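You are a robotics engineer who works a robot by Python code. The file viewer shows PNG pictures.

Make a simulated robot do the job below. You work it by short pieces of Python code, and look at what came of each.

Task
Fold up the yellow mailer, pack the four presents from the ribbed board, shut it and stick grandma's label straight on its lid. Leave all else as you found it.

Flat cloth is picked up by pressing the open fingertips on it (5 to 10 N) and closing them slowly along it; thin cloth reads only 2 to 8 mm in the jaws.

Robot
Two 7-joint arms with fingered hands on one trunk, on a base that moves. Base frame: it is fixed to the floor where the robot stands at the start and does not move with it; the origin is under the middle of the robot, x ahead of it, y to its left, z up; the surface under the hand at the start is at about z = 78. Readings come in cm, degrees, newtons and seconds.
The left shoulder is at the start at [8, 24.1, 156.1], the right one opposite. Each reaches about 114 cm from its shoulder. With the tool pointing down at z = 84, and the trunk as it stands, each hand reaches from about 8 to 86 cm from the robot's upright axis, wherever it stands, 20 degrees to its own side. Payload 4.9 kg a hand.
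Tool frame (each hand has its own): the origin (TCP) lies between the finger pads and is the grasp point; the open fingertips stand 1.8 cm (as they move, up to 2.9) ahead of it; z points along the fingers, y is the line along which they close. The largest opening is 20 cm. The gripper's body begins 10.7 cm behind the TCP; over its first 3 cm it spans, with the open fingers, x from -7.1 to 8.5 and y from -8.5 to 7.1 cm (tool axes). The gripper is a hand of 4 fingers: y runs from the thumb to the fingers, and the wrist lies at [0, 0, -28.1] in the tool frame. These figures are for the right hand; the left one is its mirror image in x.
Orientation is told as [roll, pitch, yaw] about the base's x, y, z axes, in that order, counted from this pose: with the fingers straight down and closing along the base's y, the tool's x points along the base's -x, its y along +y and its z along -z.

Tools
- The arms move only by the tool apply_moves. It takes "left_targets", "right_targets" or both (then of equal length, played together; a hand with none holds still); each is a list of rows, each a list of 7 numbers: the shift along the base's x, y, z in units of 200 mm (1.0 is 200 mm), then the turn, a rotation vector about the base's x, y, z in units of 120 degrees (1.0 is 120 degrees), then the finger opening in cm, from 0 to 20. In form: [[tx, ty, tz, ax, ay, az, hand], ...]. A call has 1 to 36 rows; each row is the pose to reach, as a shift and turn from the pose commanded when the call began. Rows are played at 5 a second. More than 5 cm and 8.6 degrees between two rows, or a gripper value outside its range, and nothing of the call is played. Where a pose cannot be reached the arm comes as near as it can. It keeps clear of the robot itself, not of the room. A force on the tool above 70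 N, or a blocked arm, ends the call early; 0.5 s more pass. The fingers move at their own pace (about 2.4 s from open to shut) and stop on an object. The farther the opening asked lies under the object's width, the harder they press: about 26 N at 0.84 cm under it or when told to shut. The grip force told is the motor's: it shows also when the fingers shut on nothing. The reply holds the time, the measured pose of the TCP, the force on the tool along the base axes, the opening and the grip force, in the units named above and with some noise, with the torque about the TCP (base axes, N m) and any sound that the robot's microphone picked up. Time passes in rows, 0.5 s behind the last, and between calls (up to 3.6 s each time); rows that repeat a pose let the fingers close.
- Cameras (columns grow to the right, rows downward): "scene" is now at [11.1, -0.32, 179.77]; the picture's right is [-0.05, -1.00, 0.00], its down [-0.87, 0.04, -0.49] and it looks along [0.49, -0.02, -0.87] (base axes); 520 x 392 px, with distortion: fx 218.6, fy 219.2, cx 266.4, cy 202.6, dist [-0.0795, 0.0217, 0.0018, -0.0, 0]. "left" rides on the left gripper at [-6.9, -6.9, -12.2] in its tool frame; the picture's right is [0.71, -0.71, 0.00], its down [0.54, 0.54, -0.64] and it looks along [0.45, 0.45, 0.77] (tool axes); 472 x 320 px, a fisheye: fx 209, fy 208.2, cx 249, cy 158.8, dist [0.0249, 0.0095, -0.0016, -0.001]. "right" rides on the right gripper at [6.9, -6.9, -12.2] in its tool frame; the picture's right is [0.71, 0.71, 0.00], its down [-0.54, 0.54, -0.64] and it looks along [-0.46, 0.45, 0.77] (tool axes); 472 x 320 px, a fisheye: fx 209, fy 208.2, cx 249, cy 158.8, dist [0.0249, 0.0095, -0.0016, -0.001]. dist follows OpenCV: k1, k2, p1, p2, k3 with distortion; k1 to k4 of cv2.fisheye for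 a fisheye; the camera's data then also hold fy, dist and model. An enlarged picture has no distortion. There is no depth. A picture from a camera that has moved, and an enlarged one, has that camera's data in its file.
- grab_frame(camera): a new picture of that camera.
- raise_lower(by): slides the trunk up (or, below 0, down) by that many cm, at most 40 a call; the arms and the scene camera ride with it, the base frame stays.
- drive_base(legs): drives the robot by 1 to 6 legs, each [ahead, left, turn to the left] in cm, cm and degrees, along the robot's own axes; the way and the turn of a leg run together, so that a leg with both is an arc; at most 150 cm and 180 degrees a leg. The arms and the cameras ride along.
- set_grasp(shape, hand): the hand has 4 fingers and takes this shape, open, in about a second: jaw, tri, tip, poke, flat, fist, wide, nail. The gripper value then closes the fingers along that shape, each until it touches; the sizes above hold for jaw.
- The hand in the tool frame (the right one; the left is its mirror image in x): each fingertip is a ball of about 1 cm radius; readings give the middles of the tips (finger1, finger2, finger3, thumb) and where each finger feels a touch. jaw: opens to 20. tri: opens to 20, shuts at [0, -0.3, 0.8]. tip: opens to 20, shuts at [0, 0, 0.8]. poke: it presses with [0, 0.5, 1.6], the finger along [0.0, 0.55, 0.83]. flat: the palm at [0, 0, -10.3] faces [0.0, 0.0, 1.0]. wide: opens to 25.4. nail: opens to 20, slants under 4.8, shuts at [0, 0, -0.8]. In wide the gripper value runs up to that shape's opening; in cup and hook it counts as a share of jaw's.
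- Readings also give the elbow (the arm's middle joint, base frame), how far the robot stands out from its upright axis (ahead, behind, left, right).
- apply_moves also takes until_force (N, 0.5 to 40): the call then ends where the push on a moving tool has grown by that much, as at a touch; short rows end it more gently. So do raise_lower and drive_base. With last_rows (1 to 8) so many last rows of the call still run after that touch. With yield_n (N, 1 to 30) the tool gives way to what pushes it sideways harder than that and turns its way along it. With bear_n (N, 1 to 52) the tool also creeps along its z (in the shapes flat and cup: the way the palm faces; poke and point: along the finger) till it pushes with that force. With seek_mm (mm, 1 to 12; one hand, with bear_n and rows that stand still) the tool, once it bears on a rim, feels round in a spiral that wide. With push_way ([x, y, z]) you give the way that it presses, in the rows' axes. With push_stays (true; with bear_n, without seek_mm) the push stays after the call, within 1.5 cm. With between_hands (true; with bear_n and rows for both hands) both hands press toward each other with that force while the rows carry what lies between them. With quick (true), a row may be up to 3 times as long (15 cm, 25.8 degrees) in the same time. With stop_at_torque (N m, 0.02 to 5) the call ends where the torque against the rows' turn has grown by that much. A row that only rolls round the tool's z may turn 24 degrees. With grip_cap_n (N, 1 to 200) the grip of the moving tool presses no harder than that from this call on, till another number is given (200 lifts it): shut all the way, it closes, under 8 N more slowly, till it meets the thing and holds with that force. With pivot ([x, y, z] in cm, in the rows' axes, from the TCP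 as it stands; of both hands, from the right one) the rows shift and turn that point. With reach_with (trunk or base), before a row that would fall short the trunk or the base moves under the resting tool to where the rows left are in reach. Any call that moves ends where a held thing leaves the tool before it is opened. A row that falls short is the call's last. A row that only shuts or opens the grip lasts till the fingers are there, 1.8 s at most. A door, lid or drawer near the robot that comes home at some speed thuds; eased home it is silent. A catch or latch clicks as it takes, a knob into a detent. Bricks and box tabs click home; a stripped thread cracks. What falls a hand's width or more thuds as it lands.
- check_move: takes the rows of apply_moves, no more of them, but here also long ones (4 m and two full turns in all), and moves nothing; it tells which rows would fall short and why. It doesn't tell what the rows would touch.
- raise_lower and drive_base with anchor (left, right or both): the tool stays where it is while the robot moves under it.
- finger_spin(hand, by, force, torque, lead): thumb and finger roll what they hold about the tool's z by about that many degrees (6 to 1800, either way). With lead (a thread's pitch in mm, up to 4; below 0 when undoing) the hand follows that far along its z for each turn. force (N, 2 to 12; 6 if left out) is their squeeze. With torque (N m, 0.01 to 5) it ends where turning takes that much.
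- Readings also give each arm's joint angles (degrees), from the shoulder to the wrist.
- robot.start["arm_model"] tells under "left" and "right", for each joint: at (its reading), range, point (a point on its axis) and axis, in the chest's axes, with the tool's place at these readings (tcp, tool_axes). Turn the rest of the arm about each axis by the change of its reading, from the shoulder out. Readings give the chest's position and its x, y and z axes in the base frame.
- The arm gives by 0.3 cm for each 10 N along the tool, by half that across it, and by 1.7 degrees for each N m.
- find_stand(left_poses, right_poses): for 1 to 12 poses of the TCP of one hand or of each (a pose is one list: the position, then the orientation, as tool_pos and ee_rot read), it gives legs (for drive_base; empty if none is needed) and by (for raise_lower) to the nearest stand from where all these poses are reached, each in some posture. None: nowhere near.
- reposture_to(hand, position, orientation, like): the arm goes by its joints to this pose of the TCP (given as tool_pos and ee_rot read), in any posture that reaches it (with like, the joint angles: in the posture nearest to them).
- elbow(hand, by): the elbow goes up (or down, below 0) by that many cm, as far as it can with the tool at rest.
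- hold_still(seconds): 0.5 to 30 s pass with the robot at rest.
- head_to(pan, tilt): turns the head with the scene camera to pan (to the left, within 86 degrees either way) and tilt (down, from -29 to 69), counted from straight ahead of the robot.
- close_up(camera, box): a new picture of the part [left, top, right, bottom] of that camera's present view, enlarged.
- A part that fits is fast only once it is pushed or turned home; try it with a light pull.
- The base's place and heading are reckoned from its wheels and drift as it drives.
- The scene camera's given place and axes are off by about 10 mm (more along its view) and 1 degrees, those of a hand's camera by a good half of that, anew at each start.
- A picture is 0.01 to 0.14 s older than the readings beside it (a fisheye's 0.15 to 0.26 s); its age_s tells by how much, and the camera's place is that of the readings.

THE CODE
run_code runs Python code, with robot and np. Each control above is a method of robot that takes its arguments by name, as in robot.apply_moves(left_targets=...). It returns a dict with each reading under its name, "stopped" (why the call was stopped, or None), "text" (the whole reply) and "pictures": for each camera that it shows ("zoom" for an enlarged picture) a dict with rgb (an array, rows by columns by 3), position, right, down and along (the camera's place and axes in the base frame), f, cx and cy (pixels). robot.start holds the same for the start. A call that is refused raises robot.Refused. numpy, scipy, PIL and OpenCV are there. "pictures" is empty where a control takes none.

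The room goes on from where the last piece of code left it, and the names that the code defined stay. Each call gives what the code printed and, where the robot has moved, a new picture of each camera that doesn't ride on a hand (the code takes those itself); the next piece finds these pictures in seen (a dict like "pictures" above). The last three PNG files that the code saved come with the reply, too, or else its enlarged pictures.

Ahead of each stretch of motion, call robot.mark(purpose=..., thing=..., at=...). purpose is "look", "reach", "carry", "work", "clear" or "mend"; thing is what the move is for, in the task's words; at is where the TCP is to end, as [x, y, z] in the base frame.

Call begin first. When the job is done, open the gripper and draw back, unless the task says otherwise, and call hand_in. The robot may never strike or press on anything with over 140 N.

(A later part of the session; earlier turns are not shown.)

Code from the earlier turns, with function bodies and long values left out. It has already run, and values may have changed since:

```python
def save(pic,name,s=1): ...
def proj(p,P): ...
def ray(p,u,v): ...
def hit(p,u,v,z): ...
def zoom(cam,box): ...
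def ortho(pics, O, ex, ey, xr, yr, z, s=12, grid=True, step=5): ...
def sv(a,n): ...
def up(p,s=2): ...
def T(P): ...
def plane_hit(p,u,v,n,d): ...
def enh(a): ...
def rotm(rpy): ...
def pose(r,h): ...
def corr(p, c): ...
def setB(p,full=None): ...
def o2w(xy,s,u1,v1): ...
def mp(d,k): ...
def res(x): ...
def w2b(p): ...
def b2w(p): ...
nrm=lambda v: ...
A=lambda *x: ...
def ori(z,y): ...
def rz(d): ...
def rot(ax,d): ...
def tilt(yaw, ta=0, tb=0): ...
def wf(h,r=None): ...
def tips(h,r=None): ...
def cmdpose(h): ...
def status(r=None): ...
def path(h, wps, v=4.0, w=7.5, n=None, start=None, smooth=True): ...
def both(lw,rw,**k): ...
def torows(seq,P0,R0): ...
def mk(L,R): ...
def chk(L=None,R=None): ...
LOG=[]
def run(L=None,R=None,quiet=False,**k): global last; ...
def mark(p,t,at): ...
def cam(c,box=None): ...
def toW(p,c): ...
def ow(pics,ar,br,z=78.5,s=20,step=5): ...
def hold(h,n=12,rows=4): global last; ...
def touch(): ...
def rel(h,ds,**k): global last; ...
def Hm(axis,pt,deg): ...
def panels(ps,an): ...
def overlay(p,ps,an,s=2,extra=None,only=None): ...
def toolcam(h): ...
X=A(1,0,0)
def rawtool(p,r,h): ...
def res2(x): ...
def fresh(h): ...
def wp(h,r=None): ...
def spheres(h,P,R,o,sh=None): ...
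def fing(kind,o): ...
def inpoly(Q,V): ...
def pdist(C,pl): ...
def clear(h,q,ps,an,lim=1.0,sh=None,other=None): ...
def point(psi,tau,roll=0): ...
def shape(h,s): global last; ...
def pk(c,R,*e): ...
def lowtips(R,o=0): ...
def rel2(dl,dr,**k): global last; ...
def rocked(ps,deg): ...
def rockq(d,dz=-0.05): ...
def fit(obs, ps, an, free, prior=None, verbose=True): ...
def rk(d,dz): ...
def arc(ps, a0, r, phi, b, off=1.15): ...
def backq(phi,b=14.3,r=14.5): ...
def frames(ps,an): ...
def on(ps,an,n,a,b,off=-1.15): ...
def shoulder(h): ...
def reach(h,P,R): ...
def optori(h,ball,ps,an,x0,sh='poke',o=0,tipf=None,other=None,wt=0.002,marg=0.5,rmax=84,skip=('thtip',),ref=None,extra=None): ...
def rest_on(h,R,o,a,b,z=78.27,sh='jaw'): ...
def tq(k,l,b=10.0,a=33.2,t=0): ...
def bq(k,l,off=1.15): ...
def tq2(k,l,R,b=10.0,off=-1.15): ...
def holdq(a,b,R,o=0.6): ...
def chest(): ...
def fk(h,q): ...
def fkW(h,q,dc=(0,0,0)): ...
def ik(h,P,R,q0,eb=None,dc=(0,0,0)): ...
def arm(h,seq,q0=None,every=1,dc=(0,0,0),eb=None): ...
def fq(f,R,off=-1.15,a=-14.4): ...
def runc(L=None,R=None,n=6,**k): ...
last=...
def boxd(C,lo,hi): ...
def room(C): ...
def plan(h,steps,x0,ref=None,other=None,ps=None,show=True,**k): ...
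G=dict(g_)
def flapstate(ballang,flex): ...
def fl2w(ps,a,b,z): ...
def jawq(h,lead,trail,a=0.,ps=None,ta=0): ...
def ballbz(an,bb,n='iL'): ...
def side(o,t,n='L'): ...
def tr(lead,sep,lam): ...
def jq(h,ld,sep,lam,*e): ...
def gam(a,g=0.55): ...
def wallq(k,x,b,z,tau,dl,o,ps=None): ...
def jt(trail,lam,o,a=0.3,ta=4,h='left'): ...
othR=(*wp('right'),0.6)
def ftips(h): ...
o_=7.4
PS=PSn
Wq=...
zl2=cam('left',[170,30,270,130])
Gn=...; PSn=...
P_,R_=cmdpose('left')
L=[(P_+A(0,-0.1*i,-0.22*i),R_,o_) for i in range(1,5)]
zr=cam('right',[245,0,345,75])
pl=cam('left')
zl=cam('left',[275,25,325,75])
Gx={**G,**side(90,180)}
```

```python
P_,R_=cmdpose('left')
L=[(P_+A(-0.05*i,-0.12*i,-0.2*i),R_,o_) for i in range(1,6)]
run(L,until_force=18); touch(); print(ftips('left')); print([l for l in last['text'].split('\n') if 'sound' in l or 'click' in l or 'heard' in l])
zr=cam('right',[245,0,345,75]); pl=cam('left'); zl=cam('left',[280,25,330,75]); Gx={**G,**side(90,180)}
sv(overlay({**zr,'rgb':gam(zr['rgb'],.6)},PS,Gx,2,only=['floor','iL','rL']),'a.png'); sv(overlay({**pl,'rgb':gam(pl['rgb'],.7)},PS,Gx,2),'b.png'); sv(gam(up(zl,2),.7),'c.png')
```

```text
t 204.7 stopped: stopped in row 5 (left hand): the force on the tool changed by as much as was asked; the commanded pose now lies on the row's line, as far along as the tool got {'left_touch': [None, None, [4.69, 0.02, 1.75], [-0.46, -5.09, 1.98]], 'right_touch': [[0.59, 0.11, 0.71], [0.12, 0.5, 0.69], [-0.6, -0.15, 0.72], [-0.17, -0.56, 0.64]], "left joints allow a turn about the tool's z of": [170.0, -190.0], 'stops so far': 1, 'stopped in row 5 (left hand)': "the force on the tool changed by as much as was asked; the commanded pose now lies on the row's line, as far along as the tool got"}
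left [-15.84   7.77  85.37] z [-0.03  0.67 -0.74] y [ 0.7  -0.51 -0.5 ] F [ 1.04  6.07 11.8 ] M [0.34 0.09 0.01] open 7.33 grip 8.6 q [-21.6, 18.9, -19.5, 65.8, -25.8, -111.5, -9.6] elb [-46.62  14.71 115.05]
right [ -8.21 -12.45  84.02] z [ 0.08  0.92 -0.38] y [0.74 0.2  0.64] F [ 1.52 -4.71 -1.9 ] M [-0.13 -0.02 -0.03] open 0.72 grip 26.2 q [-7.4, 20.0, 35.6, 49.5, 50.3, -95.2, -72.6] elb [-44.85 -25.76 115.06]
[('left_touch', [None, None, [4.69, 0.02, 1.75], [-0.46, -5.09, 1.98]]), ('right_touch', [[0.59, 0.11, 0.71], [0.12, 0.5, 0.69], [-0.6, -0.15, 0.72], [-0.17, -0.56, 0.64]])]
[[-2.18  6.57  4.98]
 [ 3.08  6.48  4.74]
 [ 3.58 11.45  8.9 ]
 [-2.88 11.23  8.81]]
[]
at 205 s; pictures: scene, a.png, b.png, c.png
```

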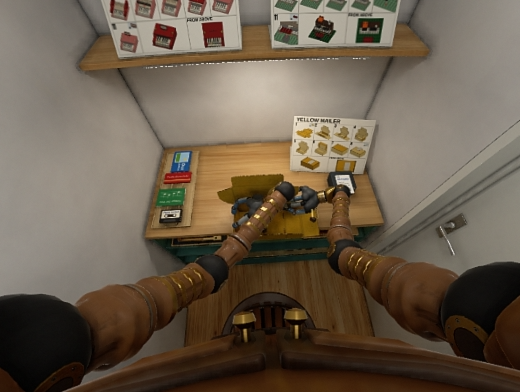

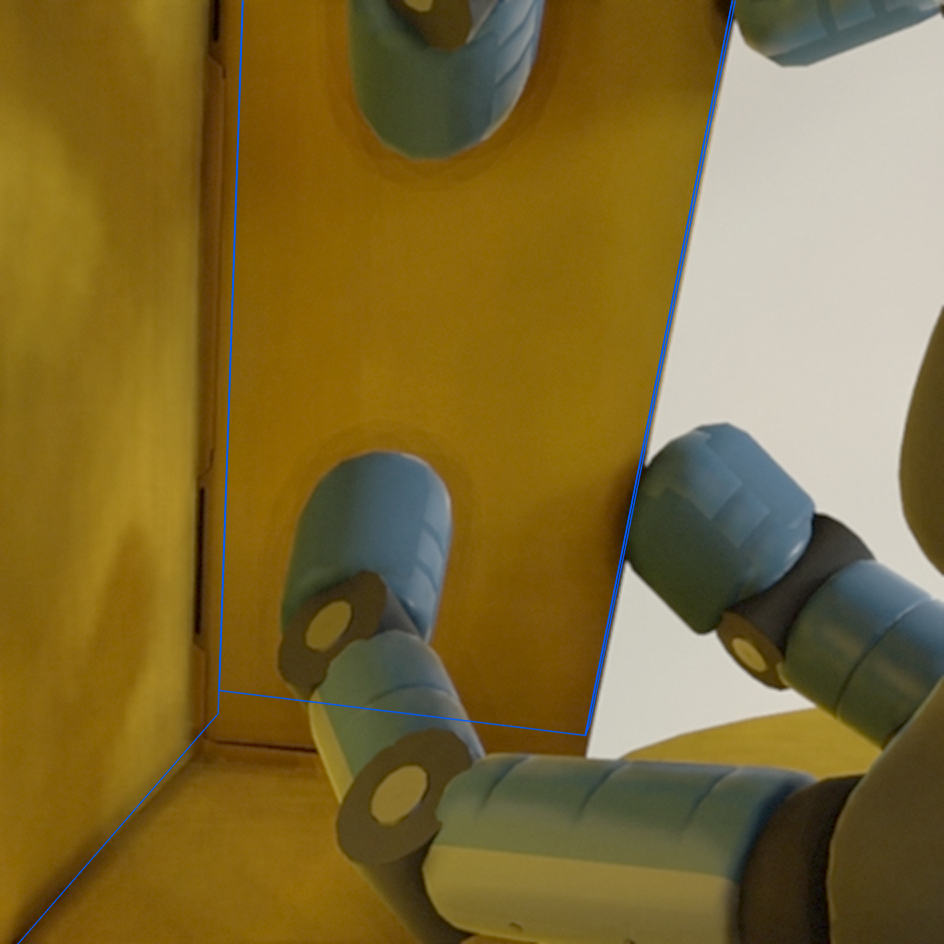

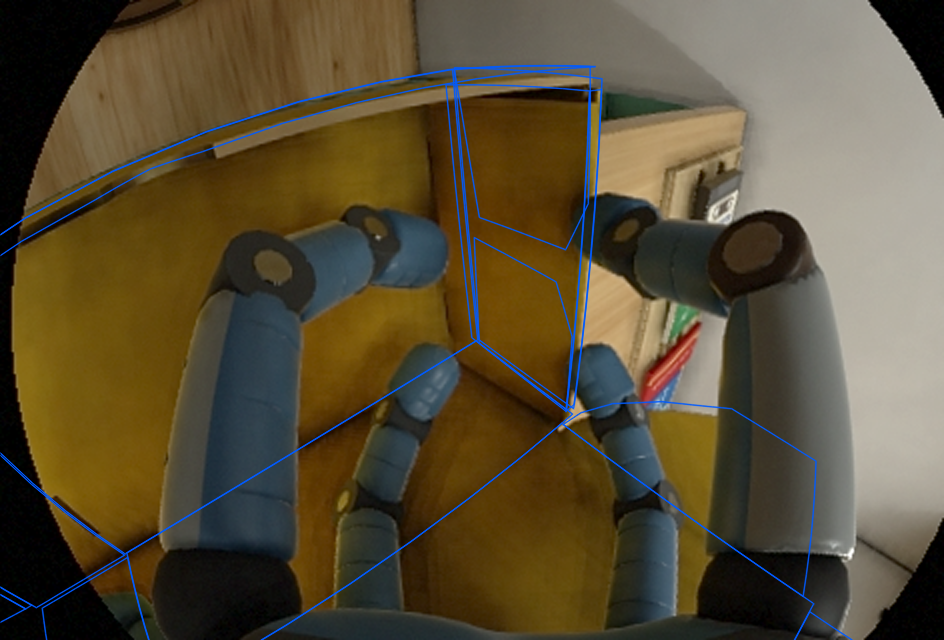

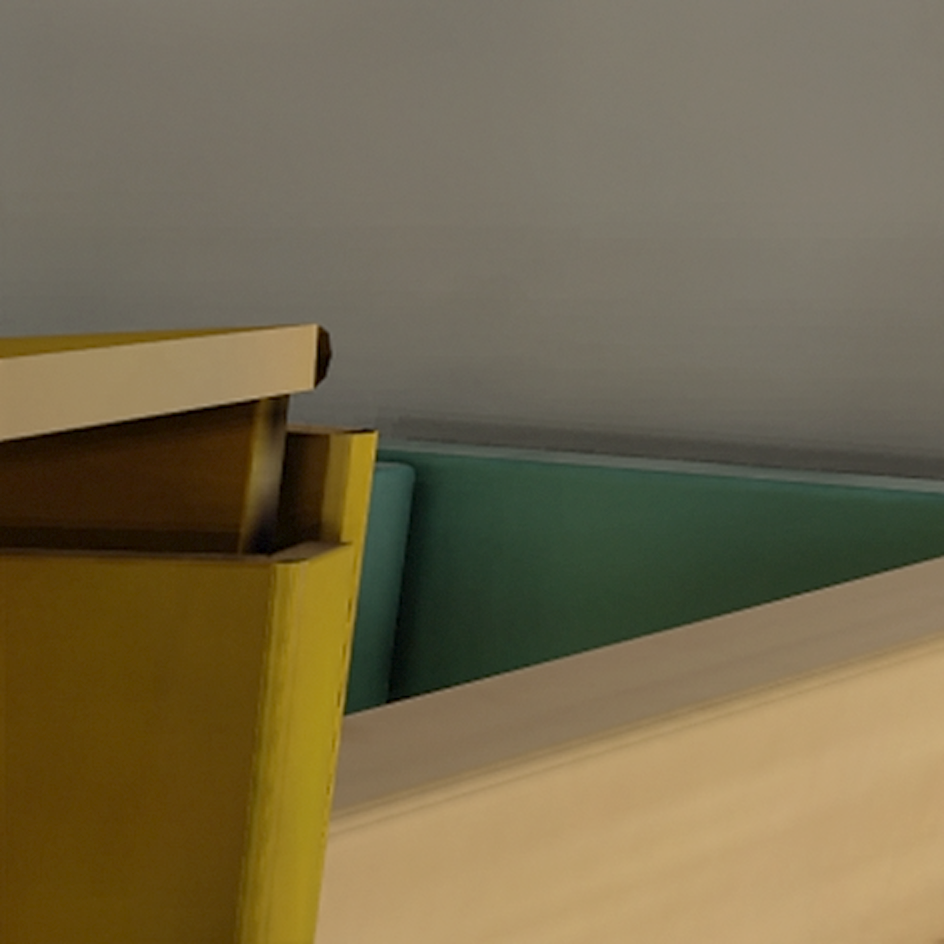

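```python
PS=PS+A(0.15,-0.15,0,0)
Wd=[jt((11.9,9.8),-39,7.6,0.1,0),jt((13.6,9.6),-36,7.6,0.1,0),jt((14.3,8.0),-28,7.6,0,0),jt((14.7,4.5),-14,7.6,-0.2,0),jt((14.9,3.0),-7,7.6,-0.3,0)]
L=path('left',[w+(1.8,) for w in Wd],w=6)
for q in L: print(clear('left',q,PS,{**G,'oL':88,'rL':55,'iL':98},lim=.5,other=othR))
run(L); touch(); print(ftips('left'))
zr=cam('right',[245,0,345,75]); pl=cam('left'); Gx={**G,'oL':88,'rL':55,'iL':98}; zl=cam('left',[240,30,310,100]); sc=cam('scene',[195,155,315,255])
sv(overlay({**zr,'rgb':gam(zr['rgb'],.6)},PS,Gx,2,only=['floor','iL','rL']),'a.png'); sv(overlay({**pl,'rgb':gam(pl['rgb'],.7)},PS,Gx,2),'b.png'); sv(overlay({**zl,'rgb':gam(zl['rgb'],.7)},PS,Gx,2,only=['oL','rL','iL','f']),'c.png')
```

```text
{'rL:f3tip': 0.5, 'rL:thtip': 0.5, 'iL:f3tip': 0.5, 'iL:thtip': 0.5}
{}
{}
{'iL:f1tip': 0.4, 'iL:f2tip': 0.4}
{'iL:f1tip': 0.1, 'iL:f2tip': 0.1}
{'iL:f1d': 0.5, 'iL:f1tip': -0.2, 'iL:f2d': 0.5, 'iL:f2tip': -0.2}
{'iL:f1d': 0.1, 'iL:f1tip': -0.5, 'iL:f2d': 0.1, 'iL:f2tip': -0.5}
t 207.3 stopped: None {'right_touch': [[0.63, 0.12, 0.64], [0.08, 0.43, 0.68], [-0.62, -0.12, 0.71], [-0.16, -0.57, 0.68]], "left joints allow a turn about the tool's z of": [140.0, -190.0], 'stops so far': 1}
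left [-16.67  10.64  81.71] z [ 0.    0.11 -0.99] y [ 0.73 -0.68 -0.07] F [-0.26  0.54 -0.3 ] M [ 0.03 -0.02 -0.01] open 7.46 grip 0.0 q [-8.9, 3.6, -9.6, 89.5, -5.4, -94.7, -24.9] elb [-56.34  20.83 111.75]
right [ -8.08 -12.05  83.96] z [ 0.08  0.92 -0.38] y [0.74 0.2  0.64] F [-0.09 -0.27 -0.3 ] M [-0.06  0.04 -0.01] open 0.72 grip 26.5 q [-7.5, 20.0, 35.5, 49.2, 50.4, -95.1, -72.7] elb [-45.   -25.5  115.01]
[('right_touch', [[0.63, 0.12, 0.64], [0.08, 0.43, 0.68], [-0.62, -0.12, 0.71], [-0.16, -0.57, 0.68]])]
[[-3.83  8.06  2.23]
 [ 3.    8.2   2.15]
 [ 2.92 14.71  2.95]
 [-3.89 14.77  2.93]]
at 207 s; pictures: scene, a.png, b.png, c.png
```

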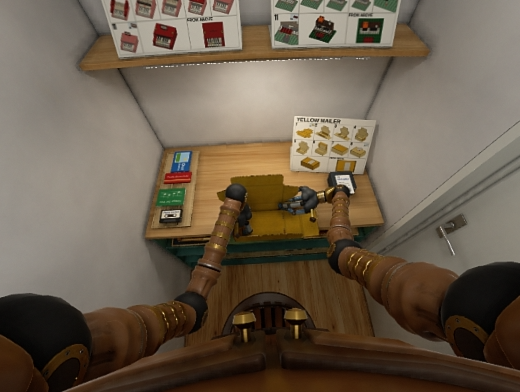

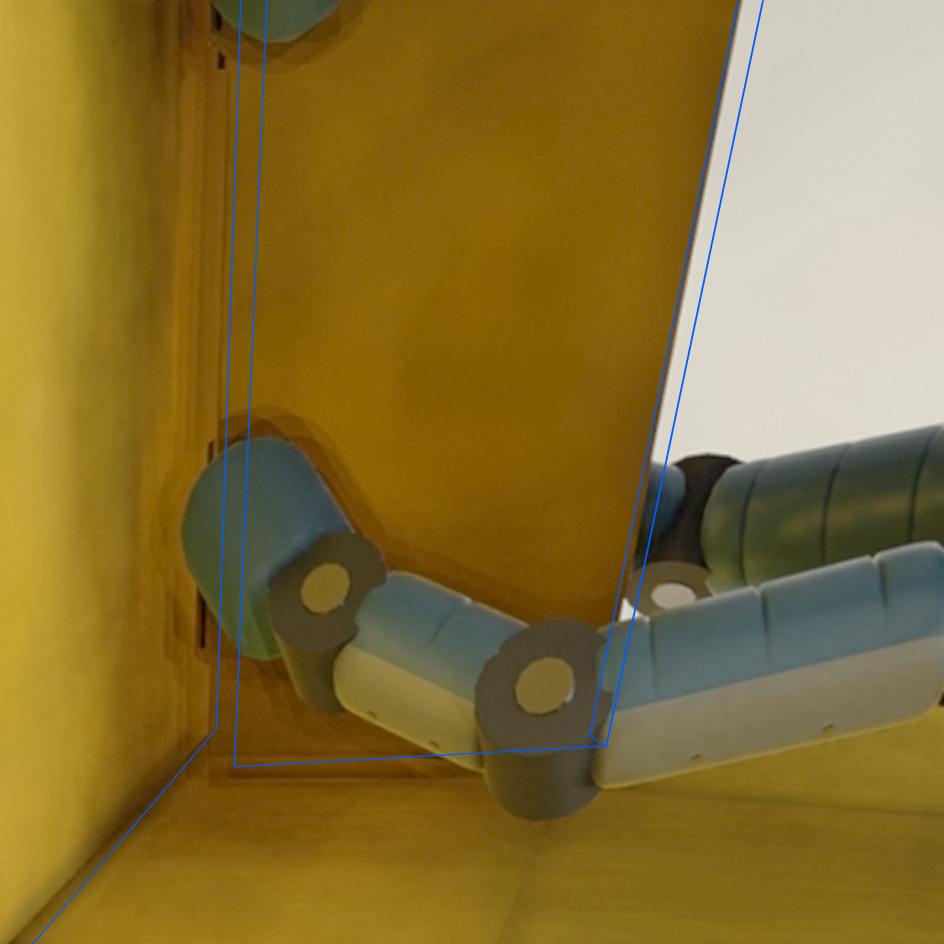

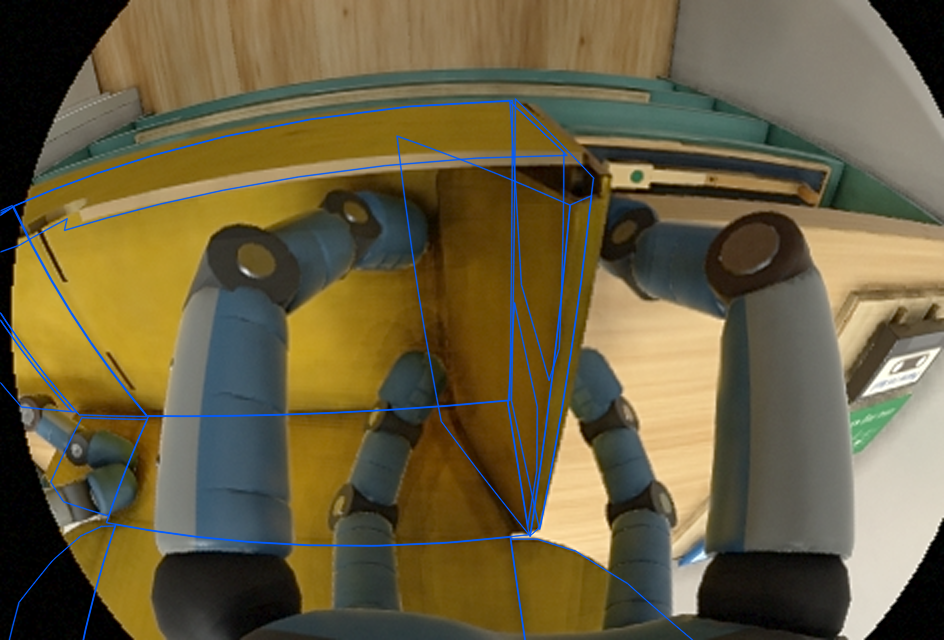

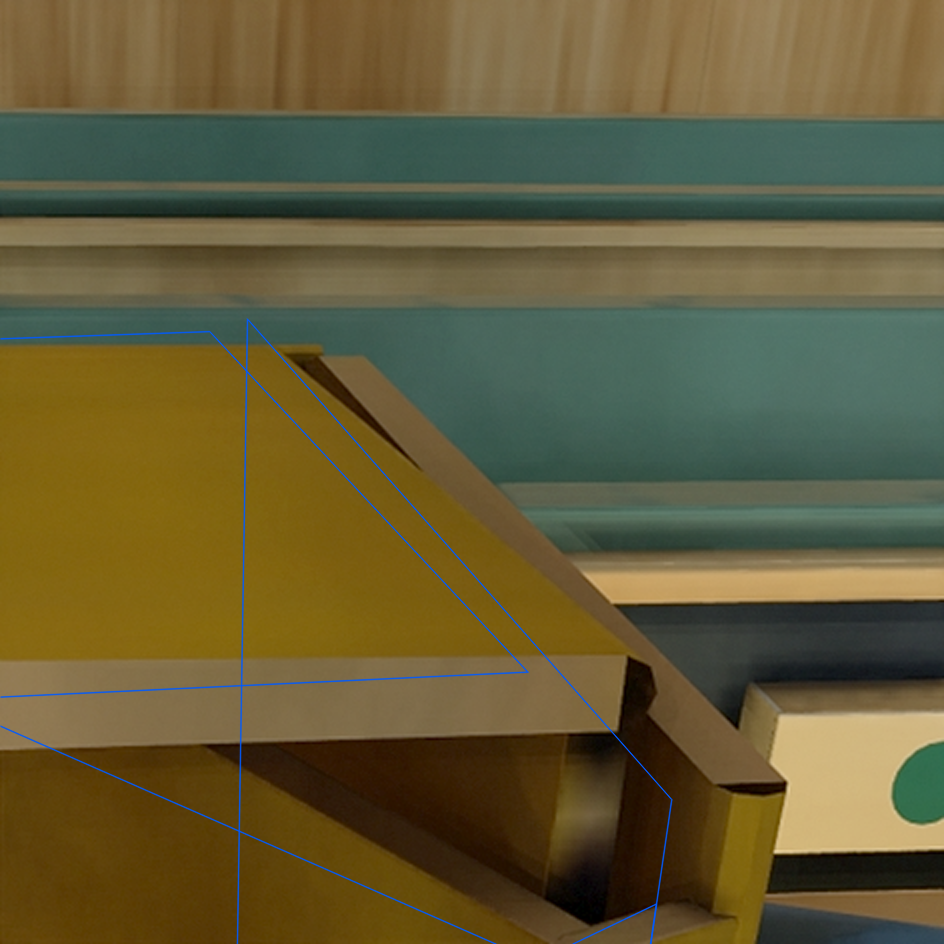

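```python
PS=PS+A(0,0.35,0,-0.5)
q=jawq('left',A(10.6,2.0),A(13.55,2.35),a=-0.3)
P_,R_=cmdpose('left')
run([(q[0],q[1],7.4),(q[0],q[1],0)]); touch(); print(ftips('left')); print([l for l in last['text'].split('\n') if 'sound' in l or 'click' in l or 'heard' in l])
zr=cam('right',[245,0,345,75]); pl=cam('left'); Gx={**G,**side(90,180)}; zl=cam('left',[250,55,310,115])
sv(overlay({**zr,'rgb':gam(zr['rgb'],.6)},PS,Gx,2,only=['floor','iL','rL']),'a.png'); sv(overlay({**pl,'rgb':gam(pl['rgb'],.7)},PS,Gx,2),'b.png'); sv(overlay({**zl,'rgb':gam(zl['rgb'],.7)},PS,Gx,2,only=['oL','rL','iL','f']),'c.png')
```

```text
t 210.8 stopped: None {'left_touch': [[-1.63, -0.2, 0.81], [0.29, 1.73, 0.65], [0.46, 0.08, 0.4], [0.03, -0.53, 0.43]], 'right_touch': [[0.6, 0.14, 0.82], [0.04, 0.41, 0.74], [-0.64, -0.06, 0.75], [-0.13, -0.59, 0.71]], "left joints allow a turn about the tool's z of": [140.0, -200.0], 'stops so far': 1}
left [-16.51  11.67  81.22] z [-0.01  0.11 -0.99] y [ 0.72 -0.69 -0.08] F [-0.36  4.39  0.2 ] M [-0.09  0.03  0.03] open 2.75 grip 26.0 q [-8.1, 3.7, -9.0, 88.7, -5.4, -94.5, -26.6] elb [-56.32  21.15 111.87]
right [ -8.16 -12.26  84.22] z [ 0.08  0.92 -0.38] y [0.74 0.2  0.65] F [ 1.71 -3.73 -0.1 ] M [-0.03  0.01  0.04] open 0.72 grip 26.4 q [-7.2, 20.1, 35.5, 49.1, 50.3, -95.3, -72.9] elb [-44.6  -25.81 115.05]
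[('left_touch', [[-1.63, -0.2, 0.81], [0.29, 1.73, 0.65], [0.46, 0.08, 0.4], [0.03, -0.53, 0.43]]), ('right_touch', [[0.6, 0.14, 0.82], [0.04, 0.41, 0.74], [-0.64, -0.06, 0.75], [-0.13, -0.59, 0.71]])]
[[-1.62 10.46  2.53]
 [ 0.94 10.39  2.8 ]
 [ 0.24 12.79  2.61]
 [-1.18 12.78  2.6 ]]
[]
at 211 s; pictures: scene, a.png, b.png, c.png
```

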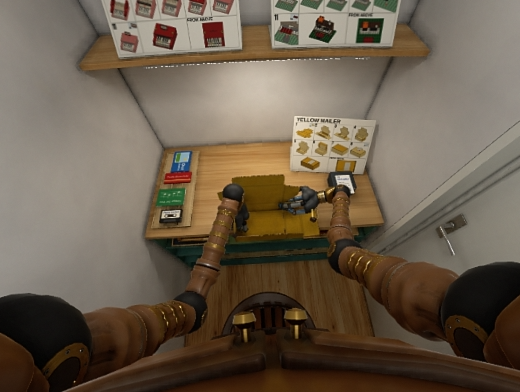

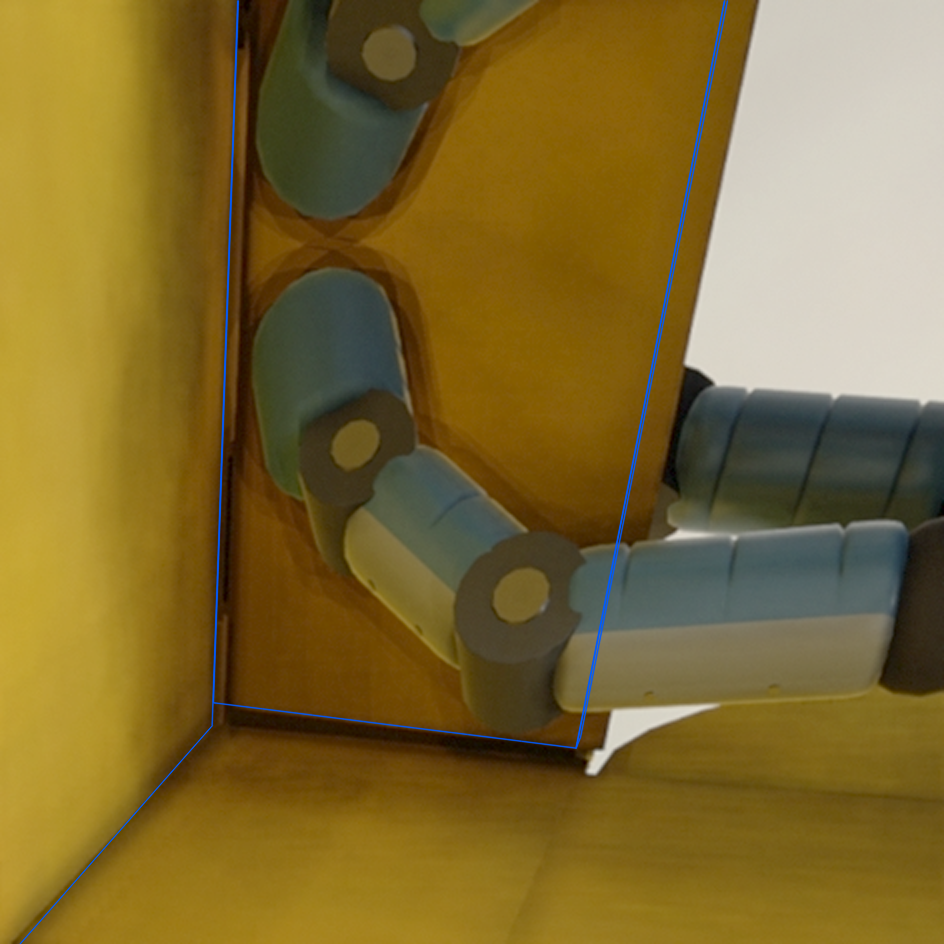

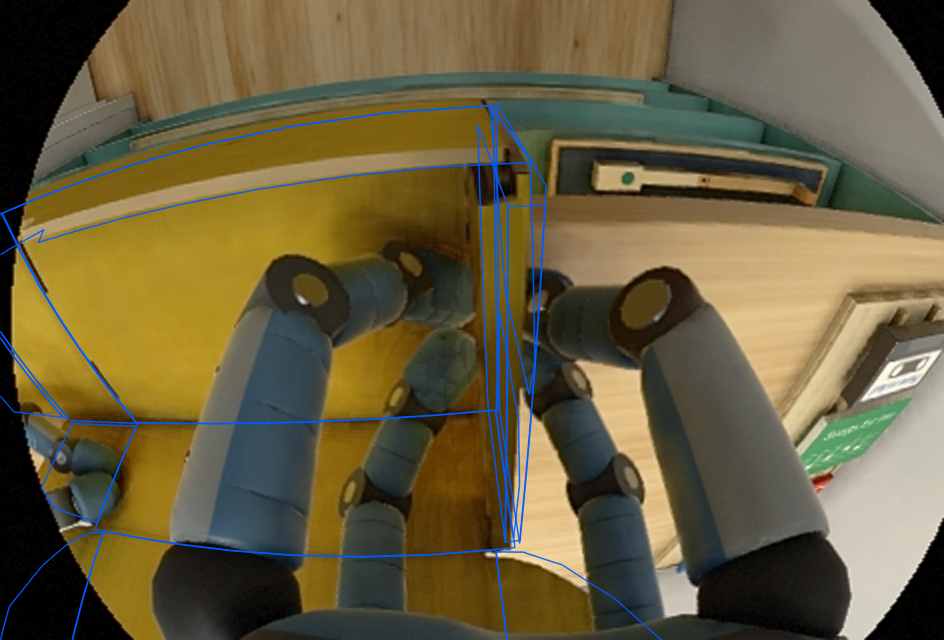

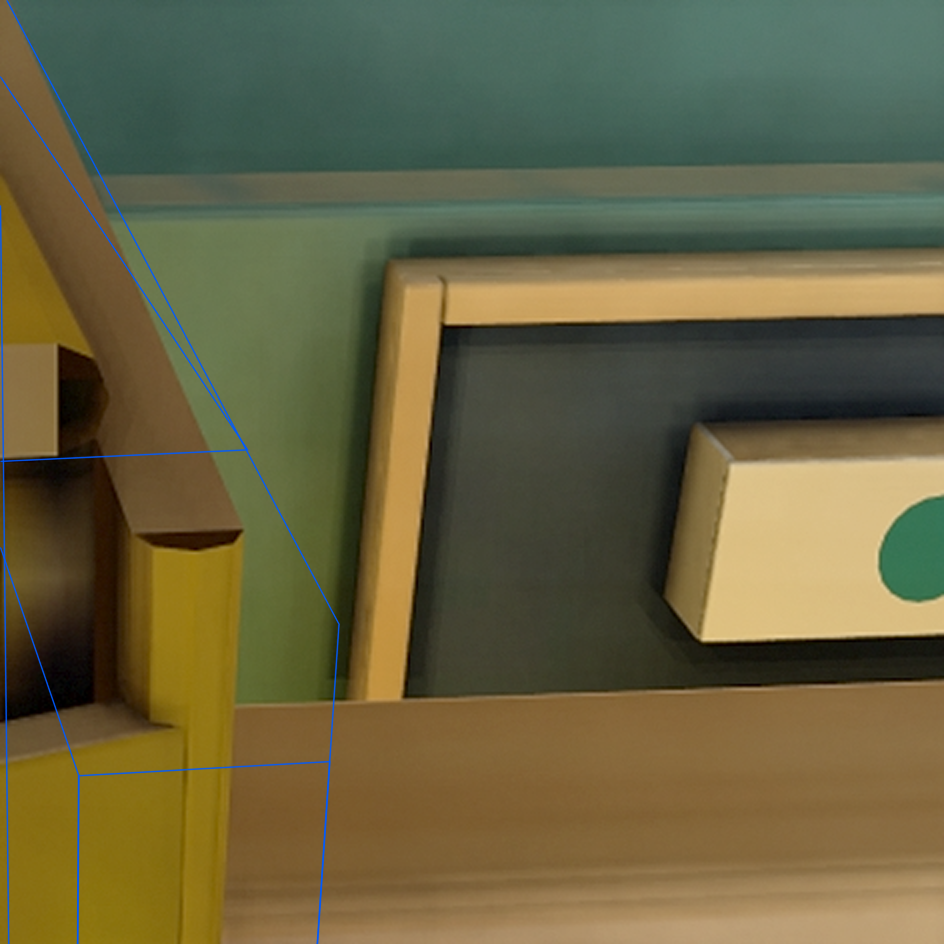

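```python
print(last['text'][-600:])
zr=cam('right',[255,25,290,65]); zl=cam('left',[210,60,280,130]); zl2=cam('left',[215,170,285,290])
sv(enh(gam(up(zr,2),.55)),'a.png'); sv(overlay({**zl,'rgb':enh(gam(zl['rgb'],.6))},PS,Gx,2,only=['floor']),'b.png'); sv(enh(gam(up(zl2,2),.6)),'c.png'); print(zl['position']-PS[:3],zr['position']-PS[:3])
```

```text
, [-1.1, 0.02, 0.78], [0.1, -1.13, 0.77]]
right_touch: [[0.6, 0.14, 0.82], [0.04, 0.41, 0.74], [-0.64, -0.06, 0.75], [-0.13, -0.59, 0.71]]
right_joint angles: [-7.2, 20.1, 35.5, 49.1, 50.3, -95.3, -72.9]
right_elbow: [18.55, -4.02, 115.05]
left joints allow a turn about the tool's z of: [140.0, -200.0]
trunk travel left (down, up): [-57.9, 26.1]
robot x, y, heading: [5.43, 29.85, -26.5]
stands out: [69.5, 30.0, 32.9, 42.5]
chest position: [5.91, 29.33, 156.01]
chest axes: [[0.8961, -0.4439, -0.0035], [0.4439, 0.8961, 0.0004], [0.0029, -0.0019, 1.0]]
head pan, tilt: [-2.7, 60.4]
stops so far: 1
[-10.87  10.69  14.42] [ -2.96 -22.55  10.12]
at 211 s; pictures: a.png, b.png, c.png
```

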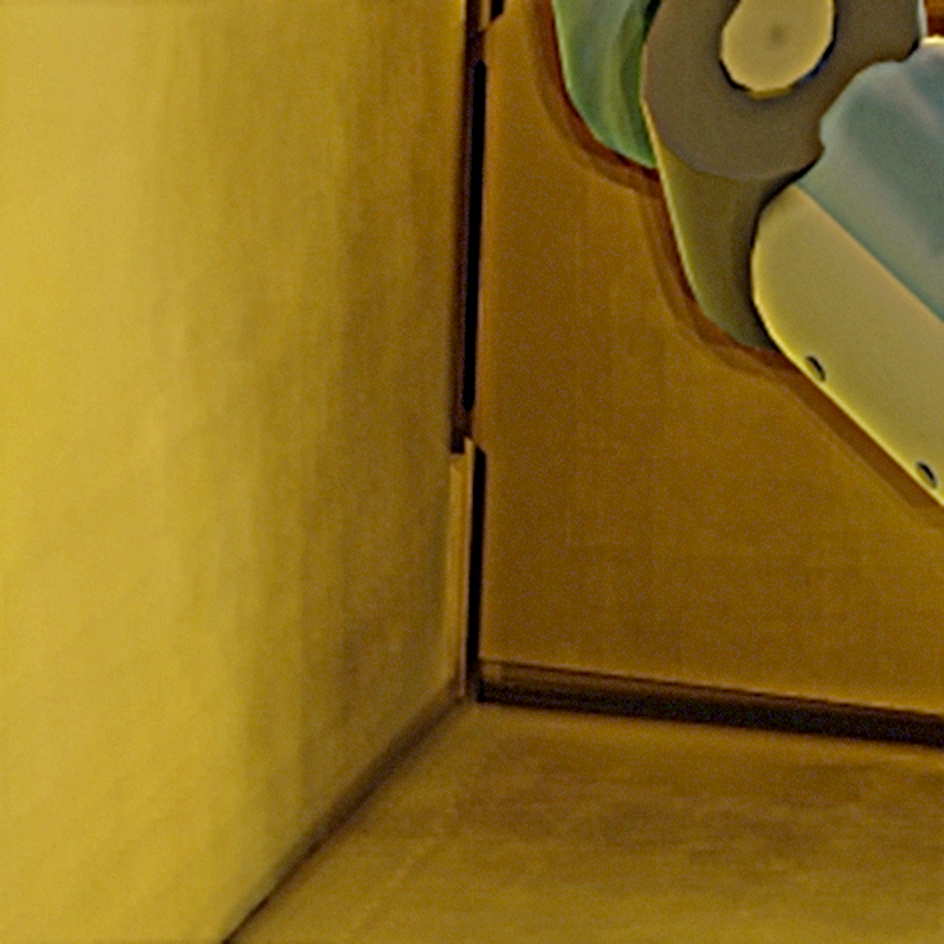

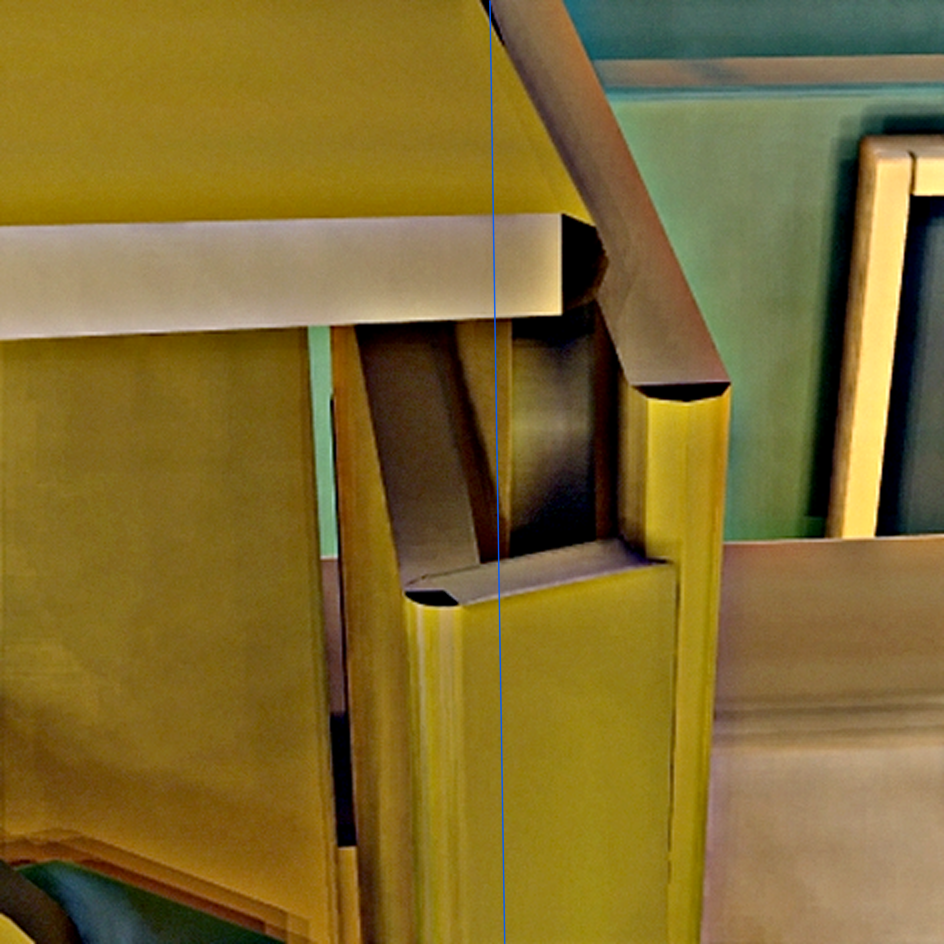

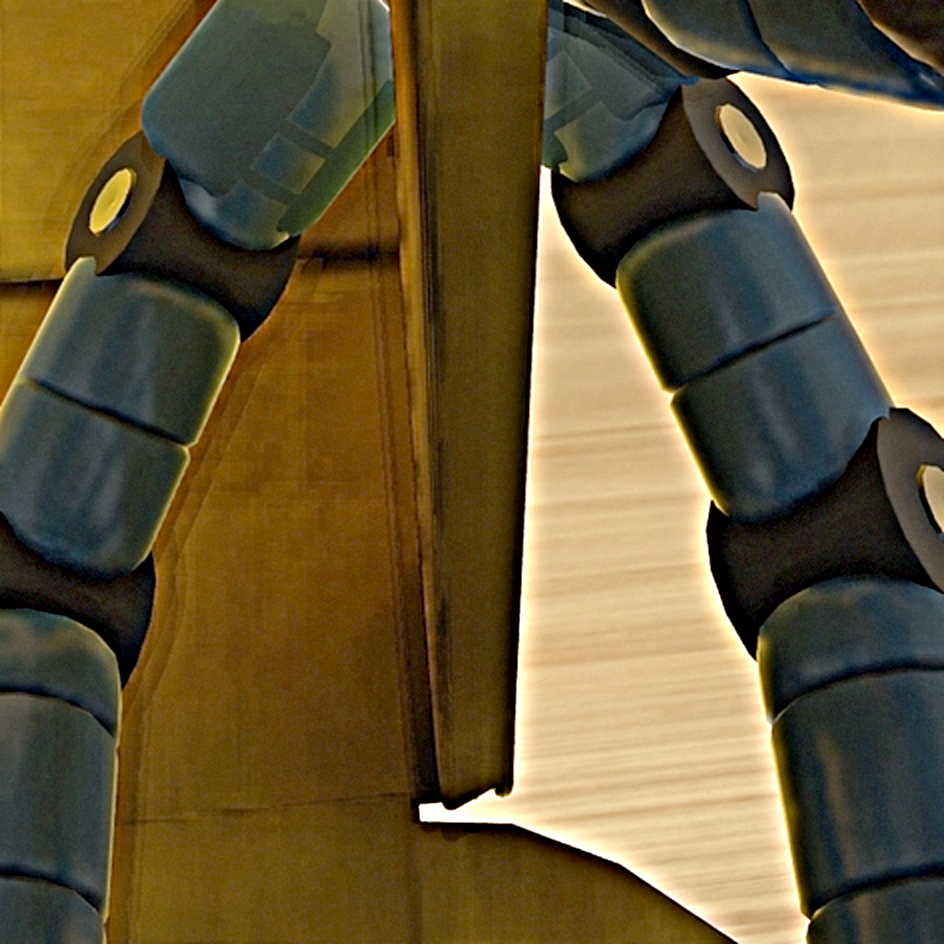

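```python
print(set(k for l in LOG for k in l if k not in robot.start))
P_,R_=cmdpose('left')
L=[(P_+A(0,0.07*i,-0.27*i),R_,0) for i in range(1,6)]
run(L,until_force=16); touch(); print(ftips('left')); print([l for l in last['text'].split('\n') if 'sound' in l or 'click' in l or 'heard' in l])
zr=cam('right',[255,25,290,65]); zl=cam('left',[210,60,280,130])
sv(enh(gam(up(zr,2),.55)),'a.png'); sv(enh(gam(up(zl,2),.6)),'b.png')
```

```text
{"left joints allow a turn about the tool's z of", 'stopped in row 12 (right hand)', 'right_still pressing with', 'right_touch', 'stopped in row 5 (left hand)', 'stopped in row 9 (left hand)', "right joints allow a turn about the tool's z of", 'the left forearm leant on something, up to 25 N', 'left_touch', 'stopped in row 8 (left hand)', 'stopped in row 5 (right hand)', 'right_mean force', 'stops so far', 'left_mean force', 'stopped in row 13 (left hand)'}
t 212.6 stopped: stopped in row 5 (left hand): the force on the tool changed by as much as was asked; the commanded pose now lies on the row's line, as far along as the tool got {'left_touch': [[-1.47, -0.13, 0.81], [0.16, 1.65, 0.73], [0.57, -0.02, 0.39], None], 'right_touch': [[0.68, 0.09, 0.69], [0.14, 0.47, 0.71], [-0.61, -0.07, 0.73], [-0.23, -0.61, 0.69]], "left joints allow a turn about the tool's z of": [140.0, -200.0], 'stops so far': 1, 'stopped in row 5 (left hand)': "the force on the tool changed by as much as was asked; the commanded pose now lies on the row's line, as far along as the tool got"}
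left [-16.32  11.81  80.67] z [-0.01  0.1  -0.99] y [ 0.72 -0.69 -0.08] F [0.29 2.59 1.8 ] M [-0.14 -0.    0.01] open 2.8 grip 26.2 q [-8.0, 3.8, -8.9, 88.0, -5.1, -93.7, -27.0] elb [-56.02  21.   111.75]
right [ -8.08 -12.05  84.14] z [ 0.08  0.92 -0.38] y [0.74 0.2  0.65] F [ 0.52 -1.97 -1.9 ] M [-0.08  0.01  0.06] open 0.72 grip 26.0 q [-7.4, 20.1, 35.5, 49.2, 50.3, -95.2, -72.8] elb [-44.6  -25.81 115.05]
[('left_touch', [[-1.47, -0.13, 0.81], [0.16, 1.65, 0.73], [0.57, -0.02, 0.39], None]), ('right_touch', [[0.68, 0.09, 0.69], [0.14, 0.47, 0.71], [-0.61, -0.07, 0.73], [-0.23, -0.61, 0.69]])]
[[-1.27 10.44  2.16]
 [ 1.13 10.4   2.27]
 [ 0.49 12.81  2.11]
 [-0.85 12.83  2.02]]
[]
at 213 s; pictures: scene, a.png, b.png
```

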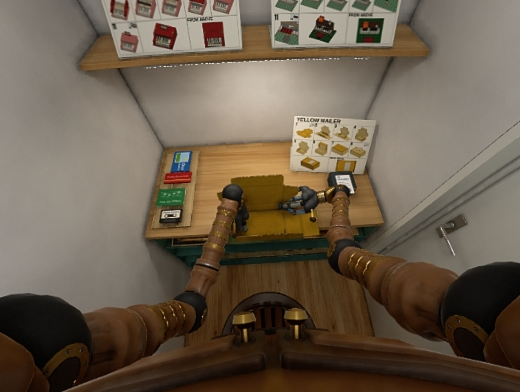

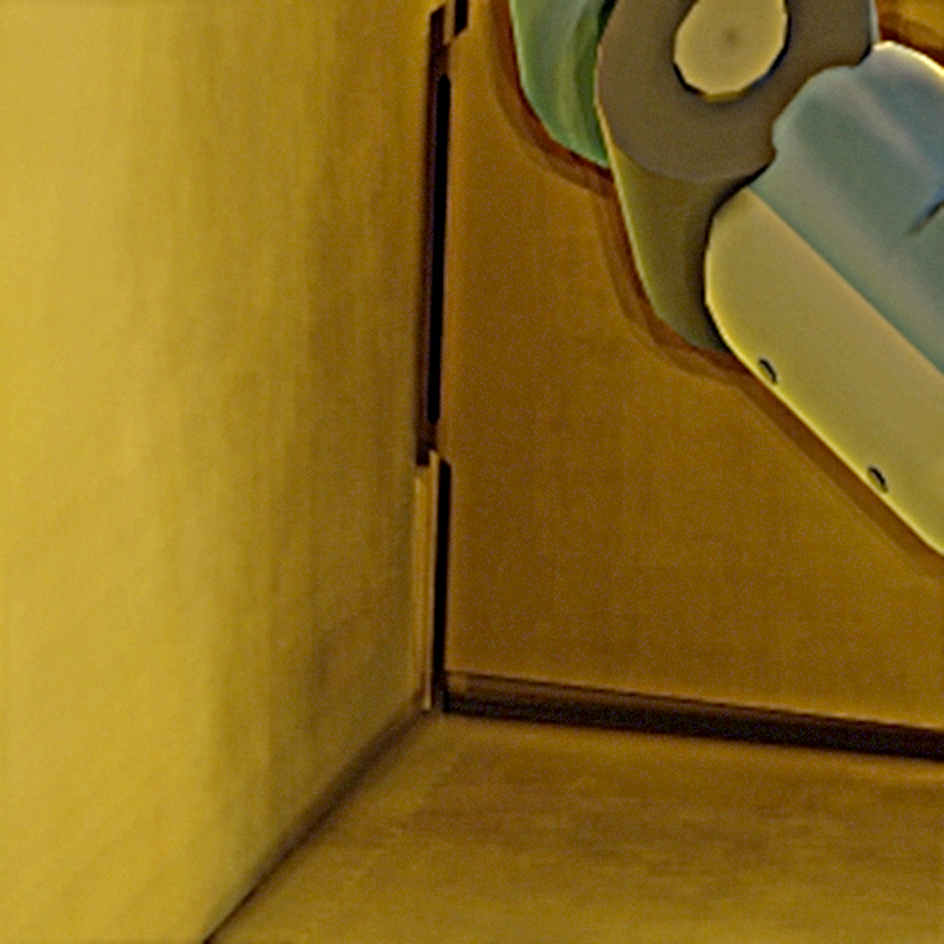

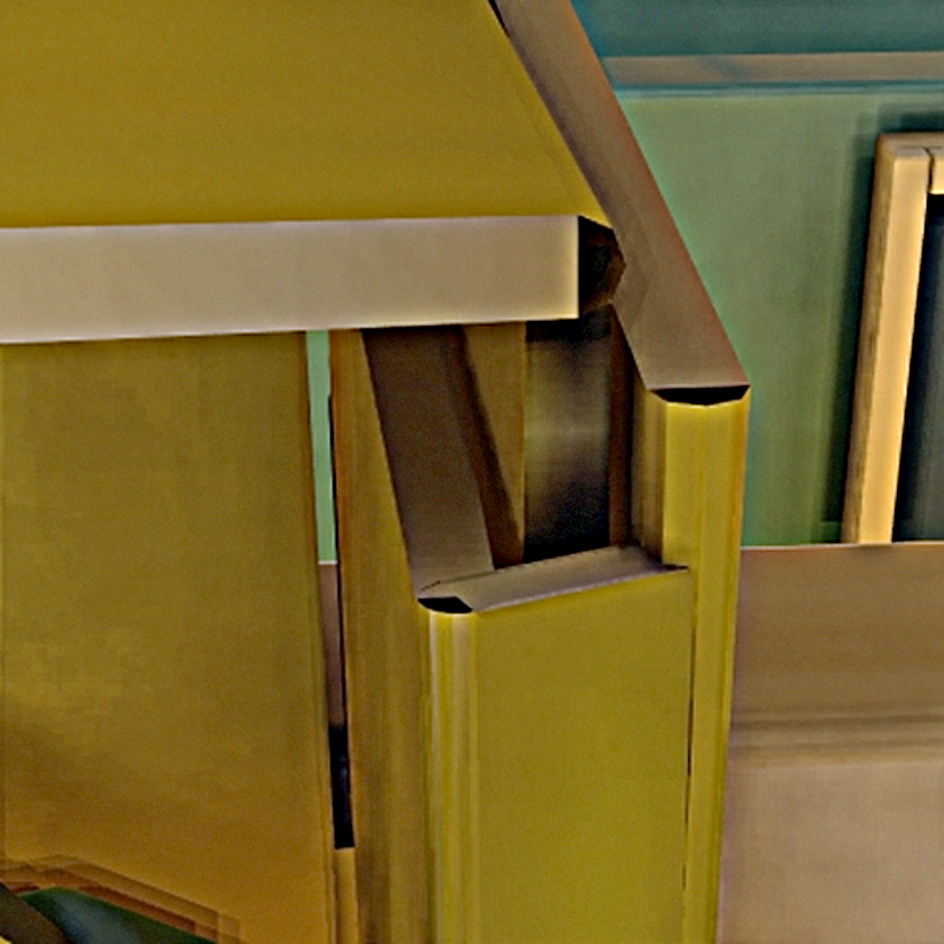

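```python
P_,R_=cmdpose('left'); c_=tips('left').mean(0)+A(0,0.5,0); ax=rz(PS[3])@X
L=[(c_+rot(ax,d)@(P_-c_)+A(0,0.01*d,-0.04*d),rot(ax,d)@R_,0) for d in (3,6,9,11.5)]
print(L[-1][1][:,2],clear('left',(L[-1][0],L[-1][1],1.2),PS+A(0,-.3,0,0),{**G,**side(90,180)},lim=.3))
run(L); touch(); print(ftips('left')); print([l for l in last['text'].split('\n') if 'sound' in l or 'click' in l or 'heard' in l])
zr=cam('right',[255,25,290,65]); zl=cam('left',[230,55,310,135])
sv(enh(gam(up(zr,2),.55)),'a.png'); sv(enh(gam(up(zl,2),.6)),'b.png'); print(zl['position']-PS[:3])
```

```text
[-0.01  0.3  -0.95] {'floor:f1d': 0.0, 'floor:f1tip': -0.4, 'floor:f2d': 0.0, 'floor:f2tip': -0.4, 'efL:f1tip': -0.2, 'efL:thtip': 0.1, 'ekL:f2d': 0.2, 'ekL:f2tip': -0.4, 'oL:f1d': 0.2, 'oL:f1tip': -0.3, 'oL:f2d': 0.2, 'oL:f2tip': -0.4, 'iL:f1d': -0.4, 'iL:f1tip': -1.0, 'iL:f2d': -0.4, 'iL:f2tip': -1.0, 'table:f2tip': -0.2}
t 213.8 stopped: None {'left_touch': [[-1.47, 0.04, 1.03], [0.12, 1.57, 0.91], [0.49, 0.03, 0.26], [-0.12, -0.72, 0.36]], 'right_touch': [[0.62, 0.09, 0.71], [0.06, 0.52, 0.66], [-0.63, -0.08, 0.76], [-0.21, -0.63, 0.67]], "left joints allow a turn about the tool's z of": [150.0, -190.0], 'stops so far': 1}
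left [-16.27  11.77  80.59] z [-0.01  0.29 -0.96] y [ 0.72 -0.66 -0.21] F [ 0.44 -1.12 13.1 ] M [-0.49  0.11 -0.01] open 2.81 grip 26.1 q [-11.3, 6.6, -12.2, 83.2, -14.2, -96.6, -20.9] elb [-54.2   20.18 111.98]
right [ -8.12 -12.06  84.1 ] z [ 0.07  0.92 -0.38] y [0.74 0.2  0.64] F [ 0.48 -1.21 -3.3 ] M [-0.08  0.04  0.07] open 0.72 grip 25.8 q [-7.3, 20.2, 35.5, 48.9, 50.2, -95.1, -72.9] elb [-44.05 -25.66 115.23]
[('left_touch', [[-1.47, 0.04, 1.03], [0.12, 1.57, 0.91], [0.49, 0.03, 0.26], [-0.12, -0.72, 0.36]]), ('right_touch', [[0.62, 0.09, 0.71], [0.06, 0.52, 0.66], [-0.63, -0.08, 0.76], [-0.21, -0.63, 0.67]])]
[[-1.3  10.22  1.76]
 [ 0.99 10.11  1.95]
 [ 0.46 12.72  2.24]
 [-0.95 12.71  2.2 ]]
[]
[-10.6    8.4   13.45]
at 214 s; pictures: scene, a.png, b.png
```

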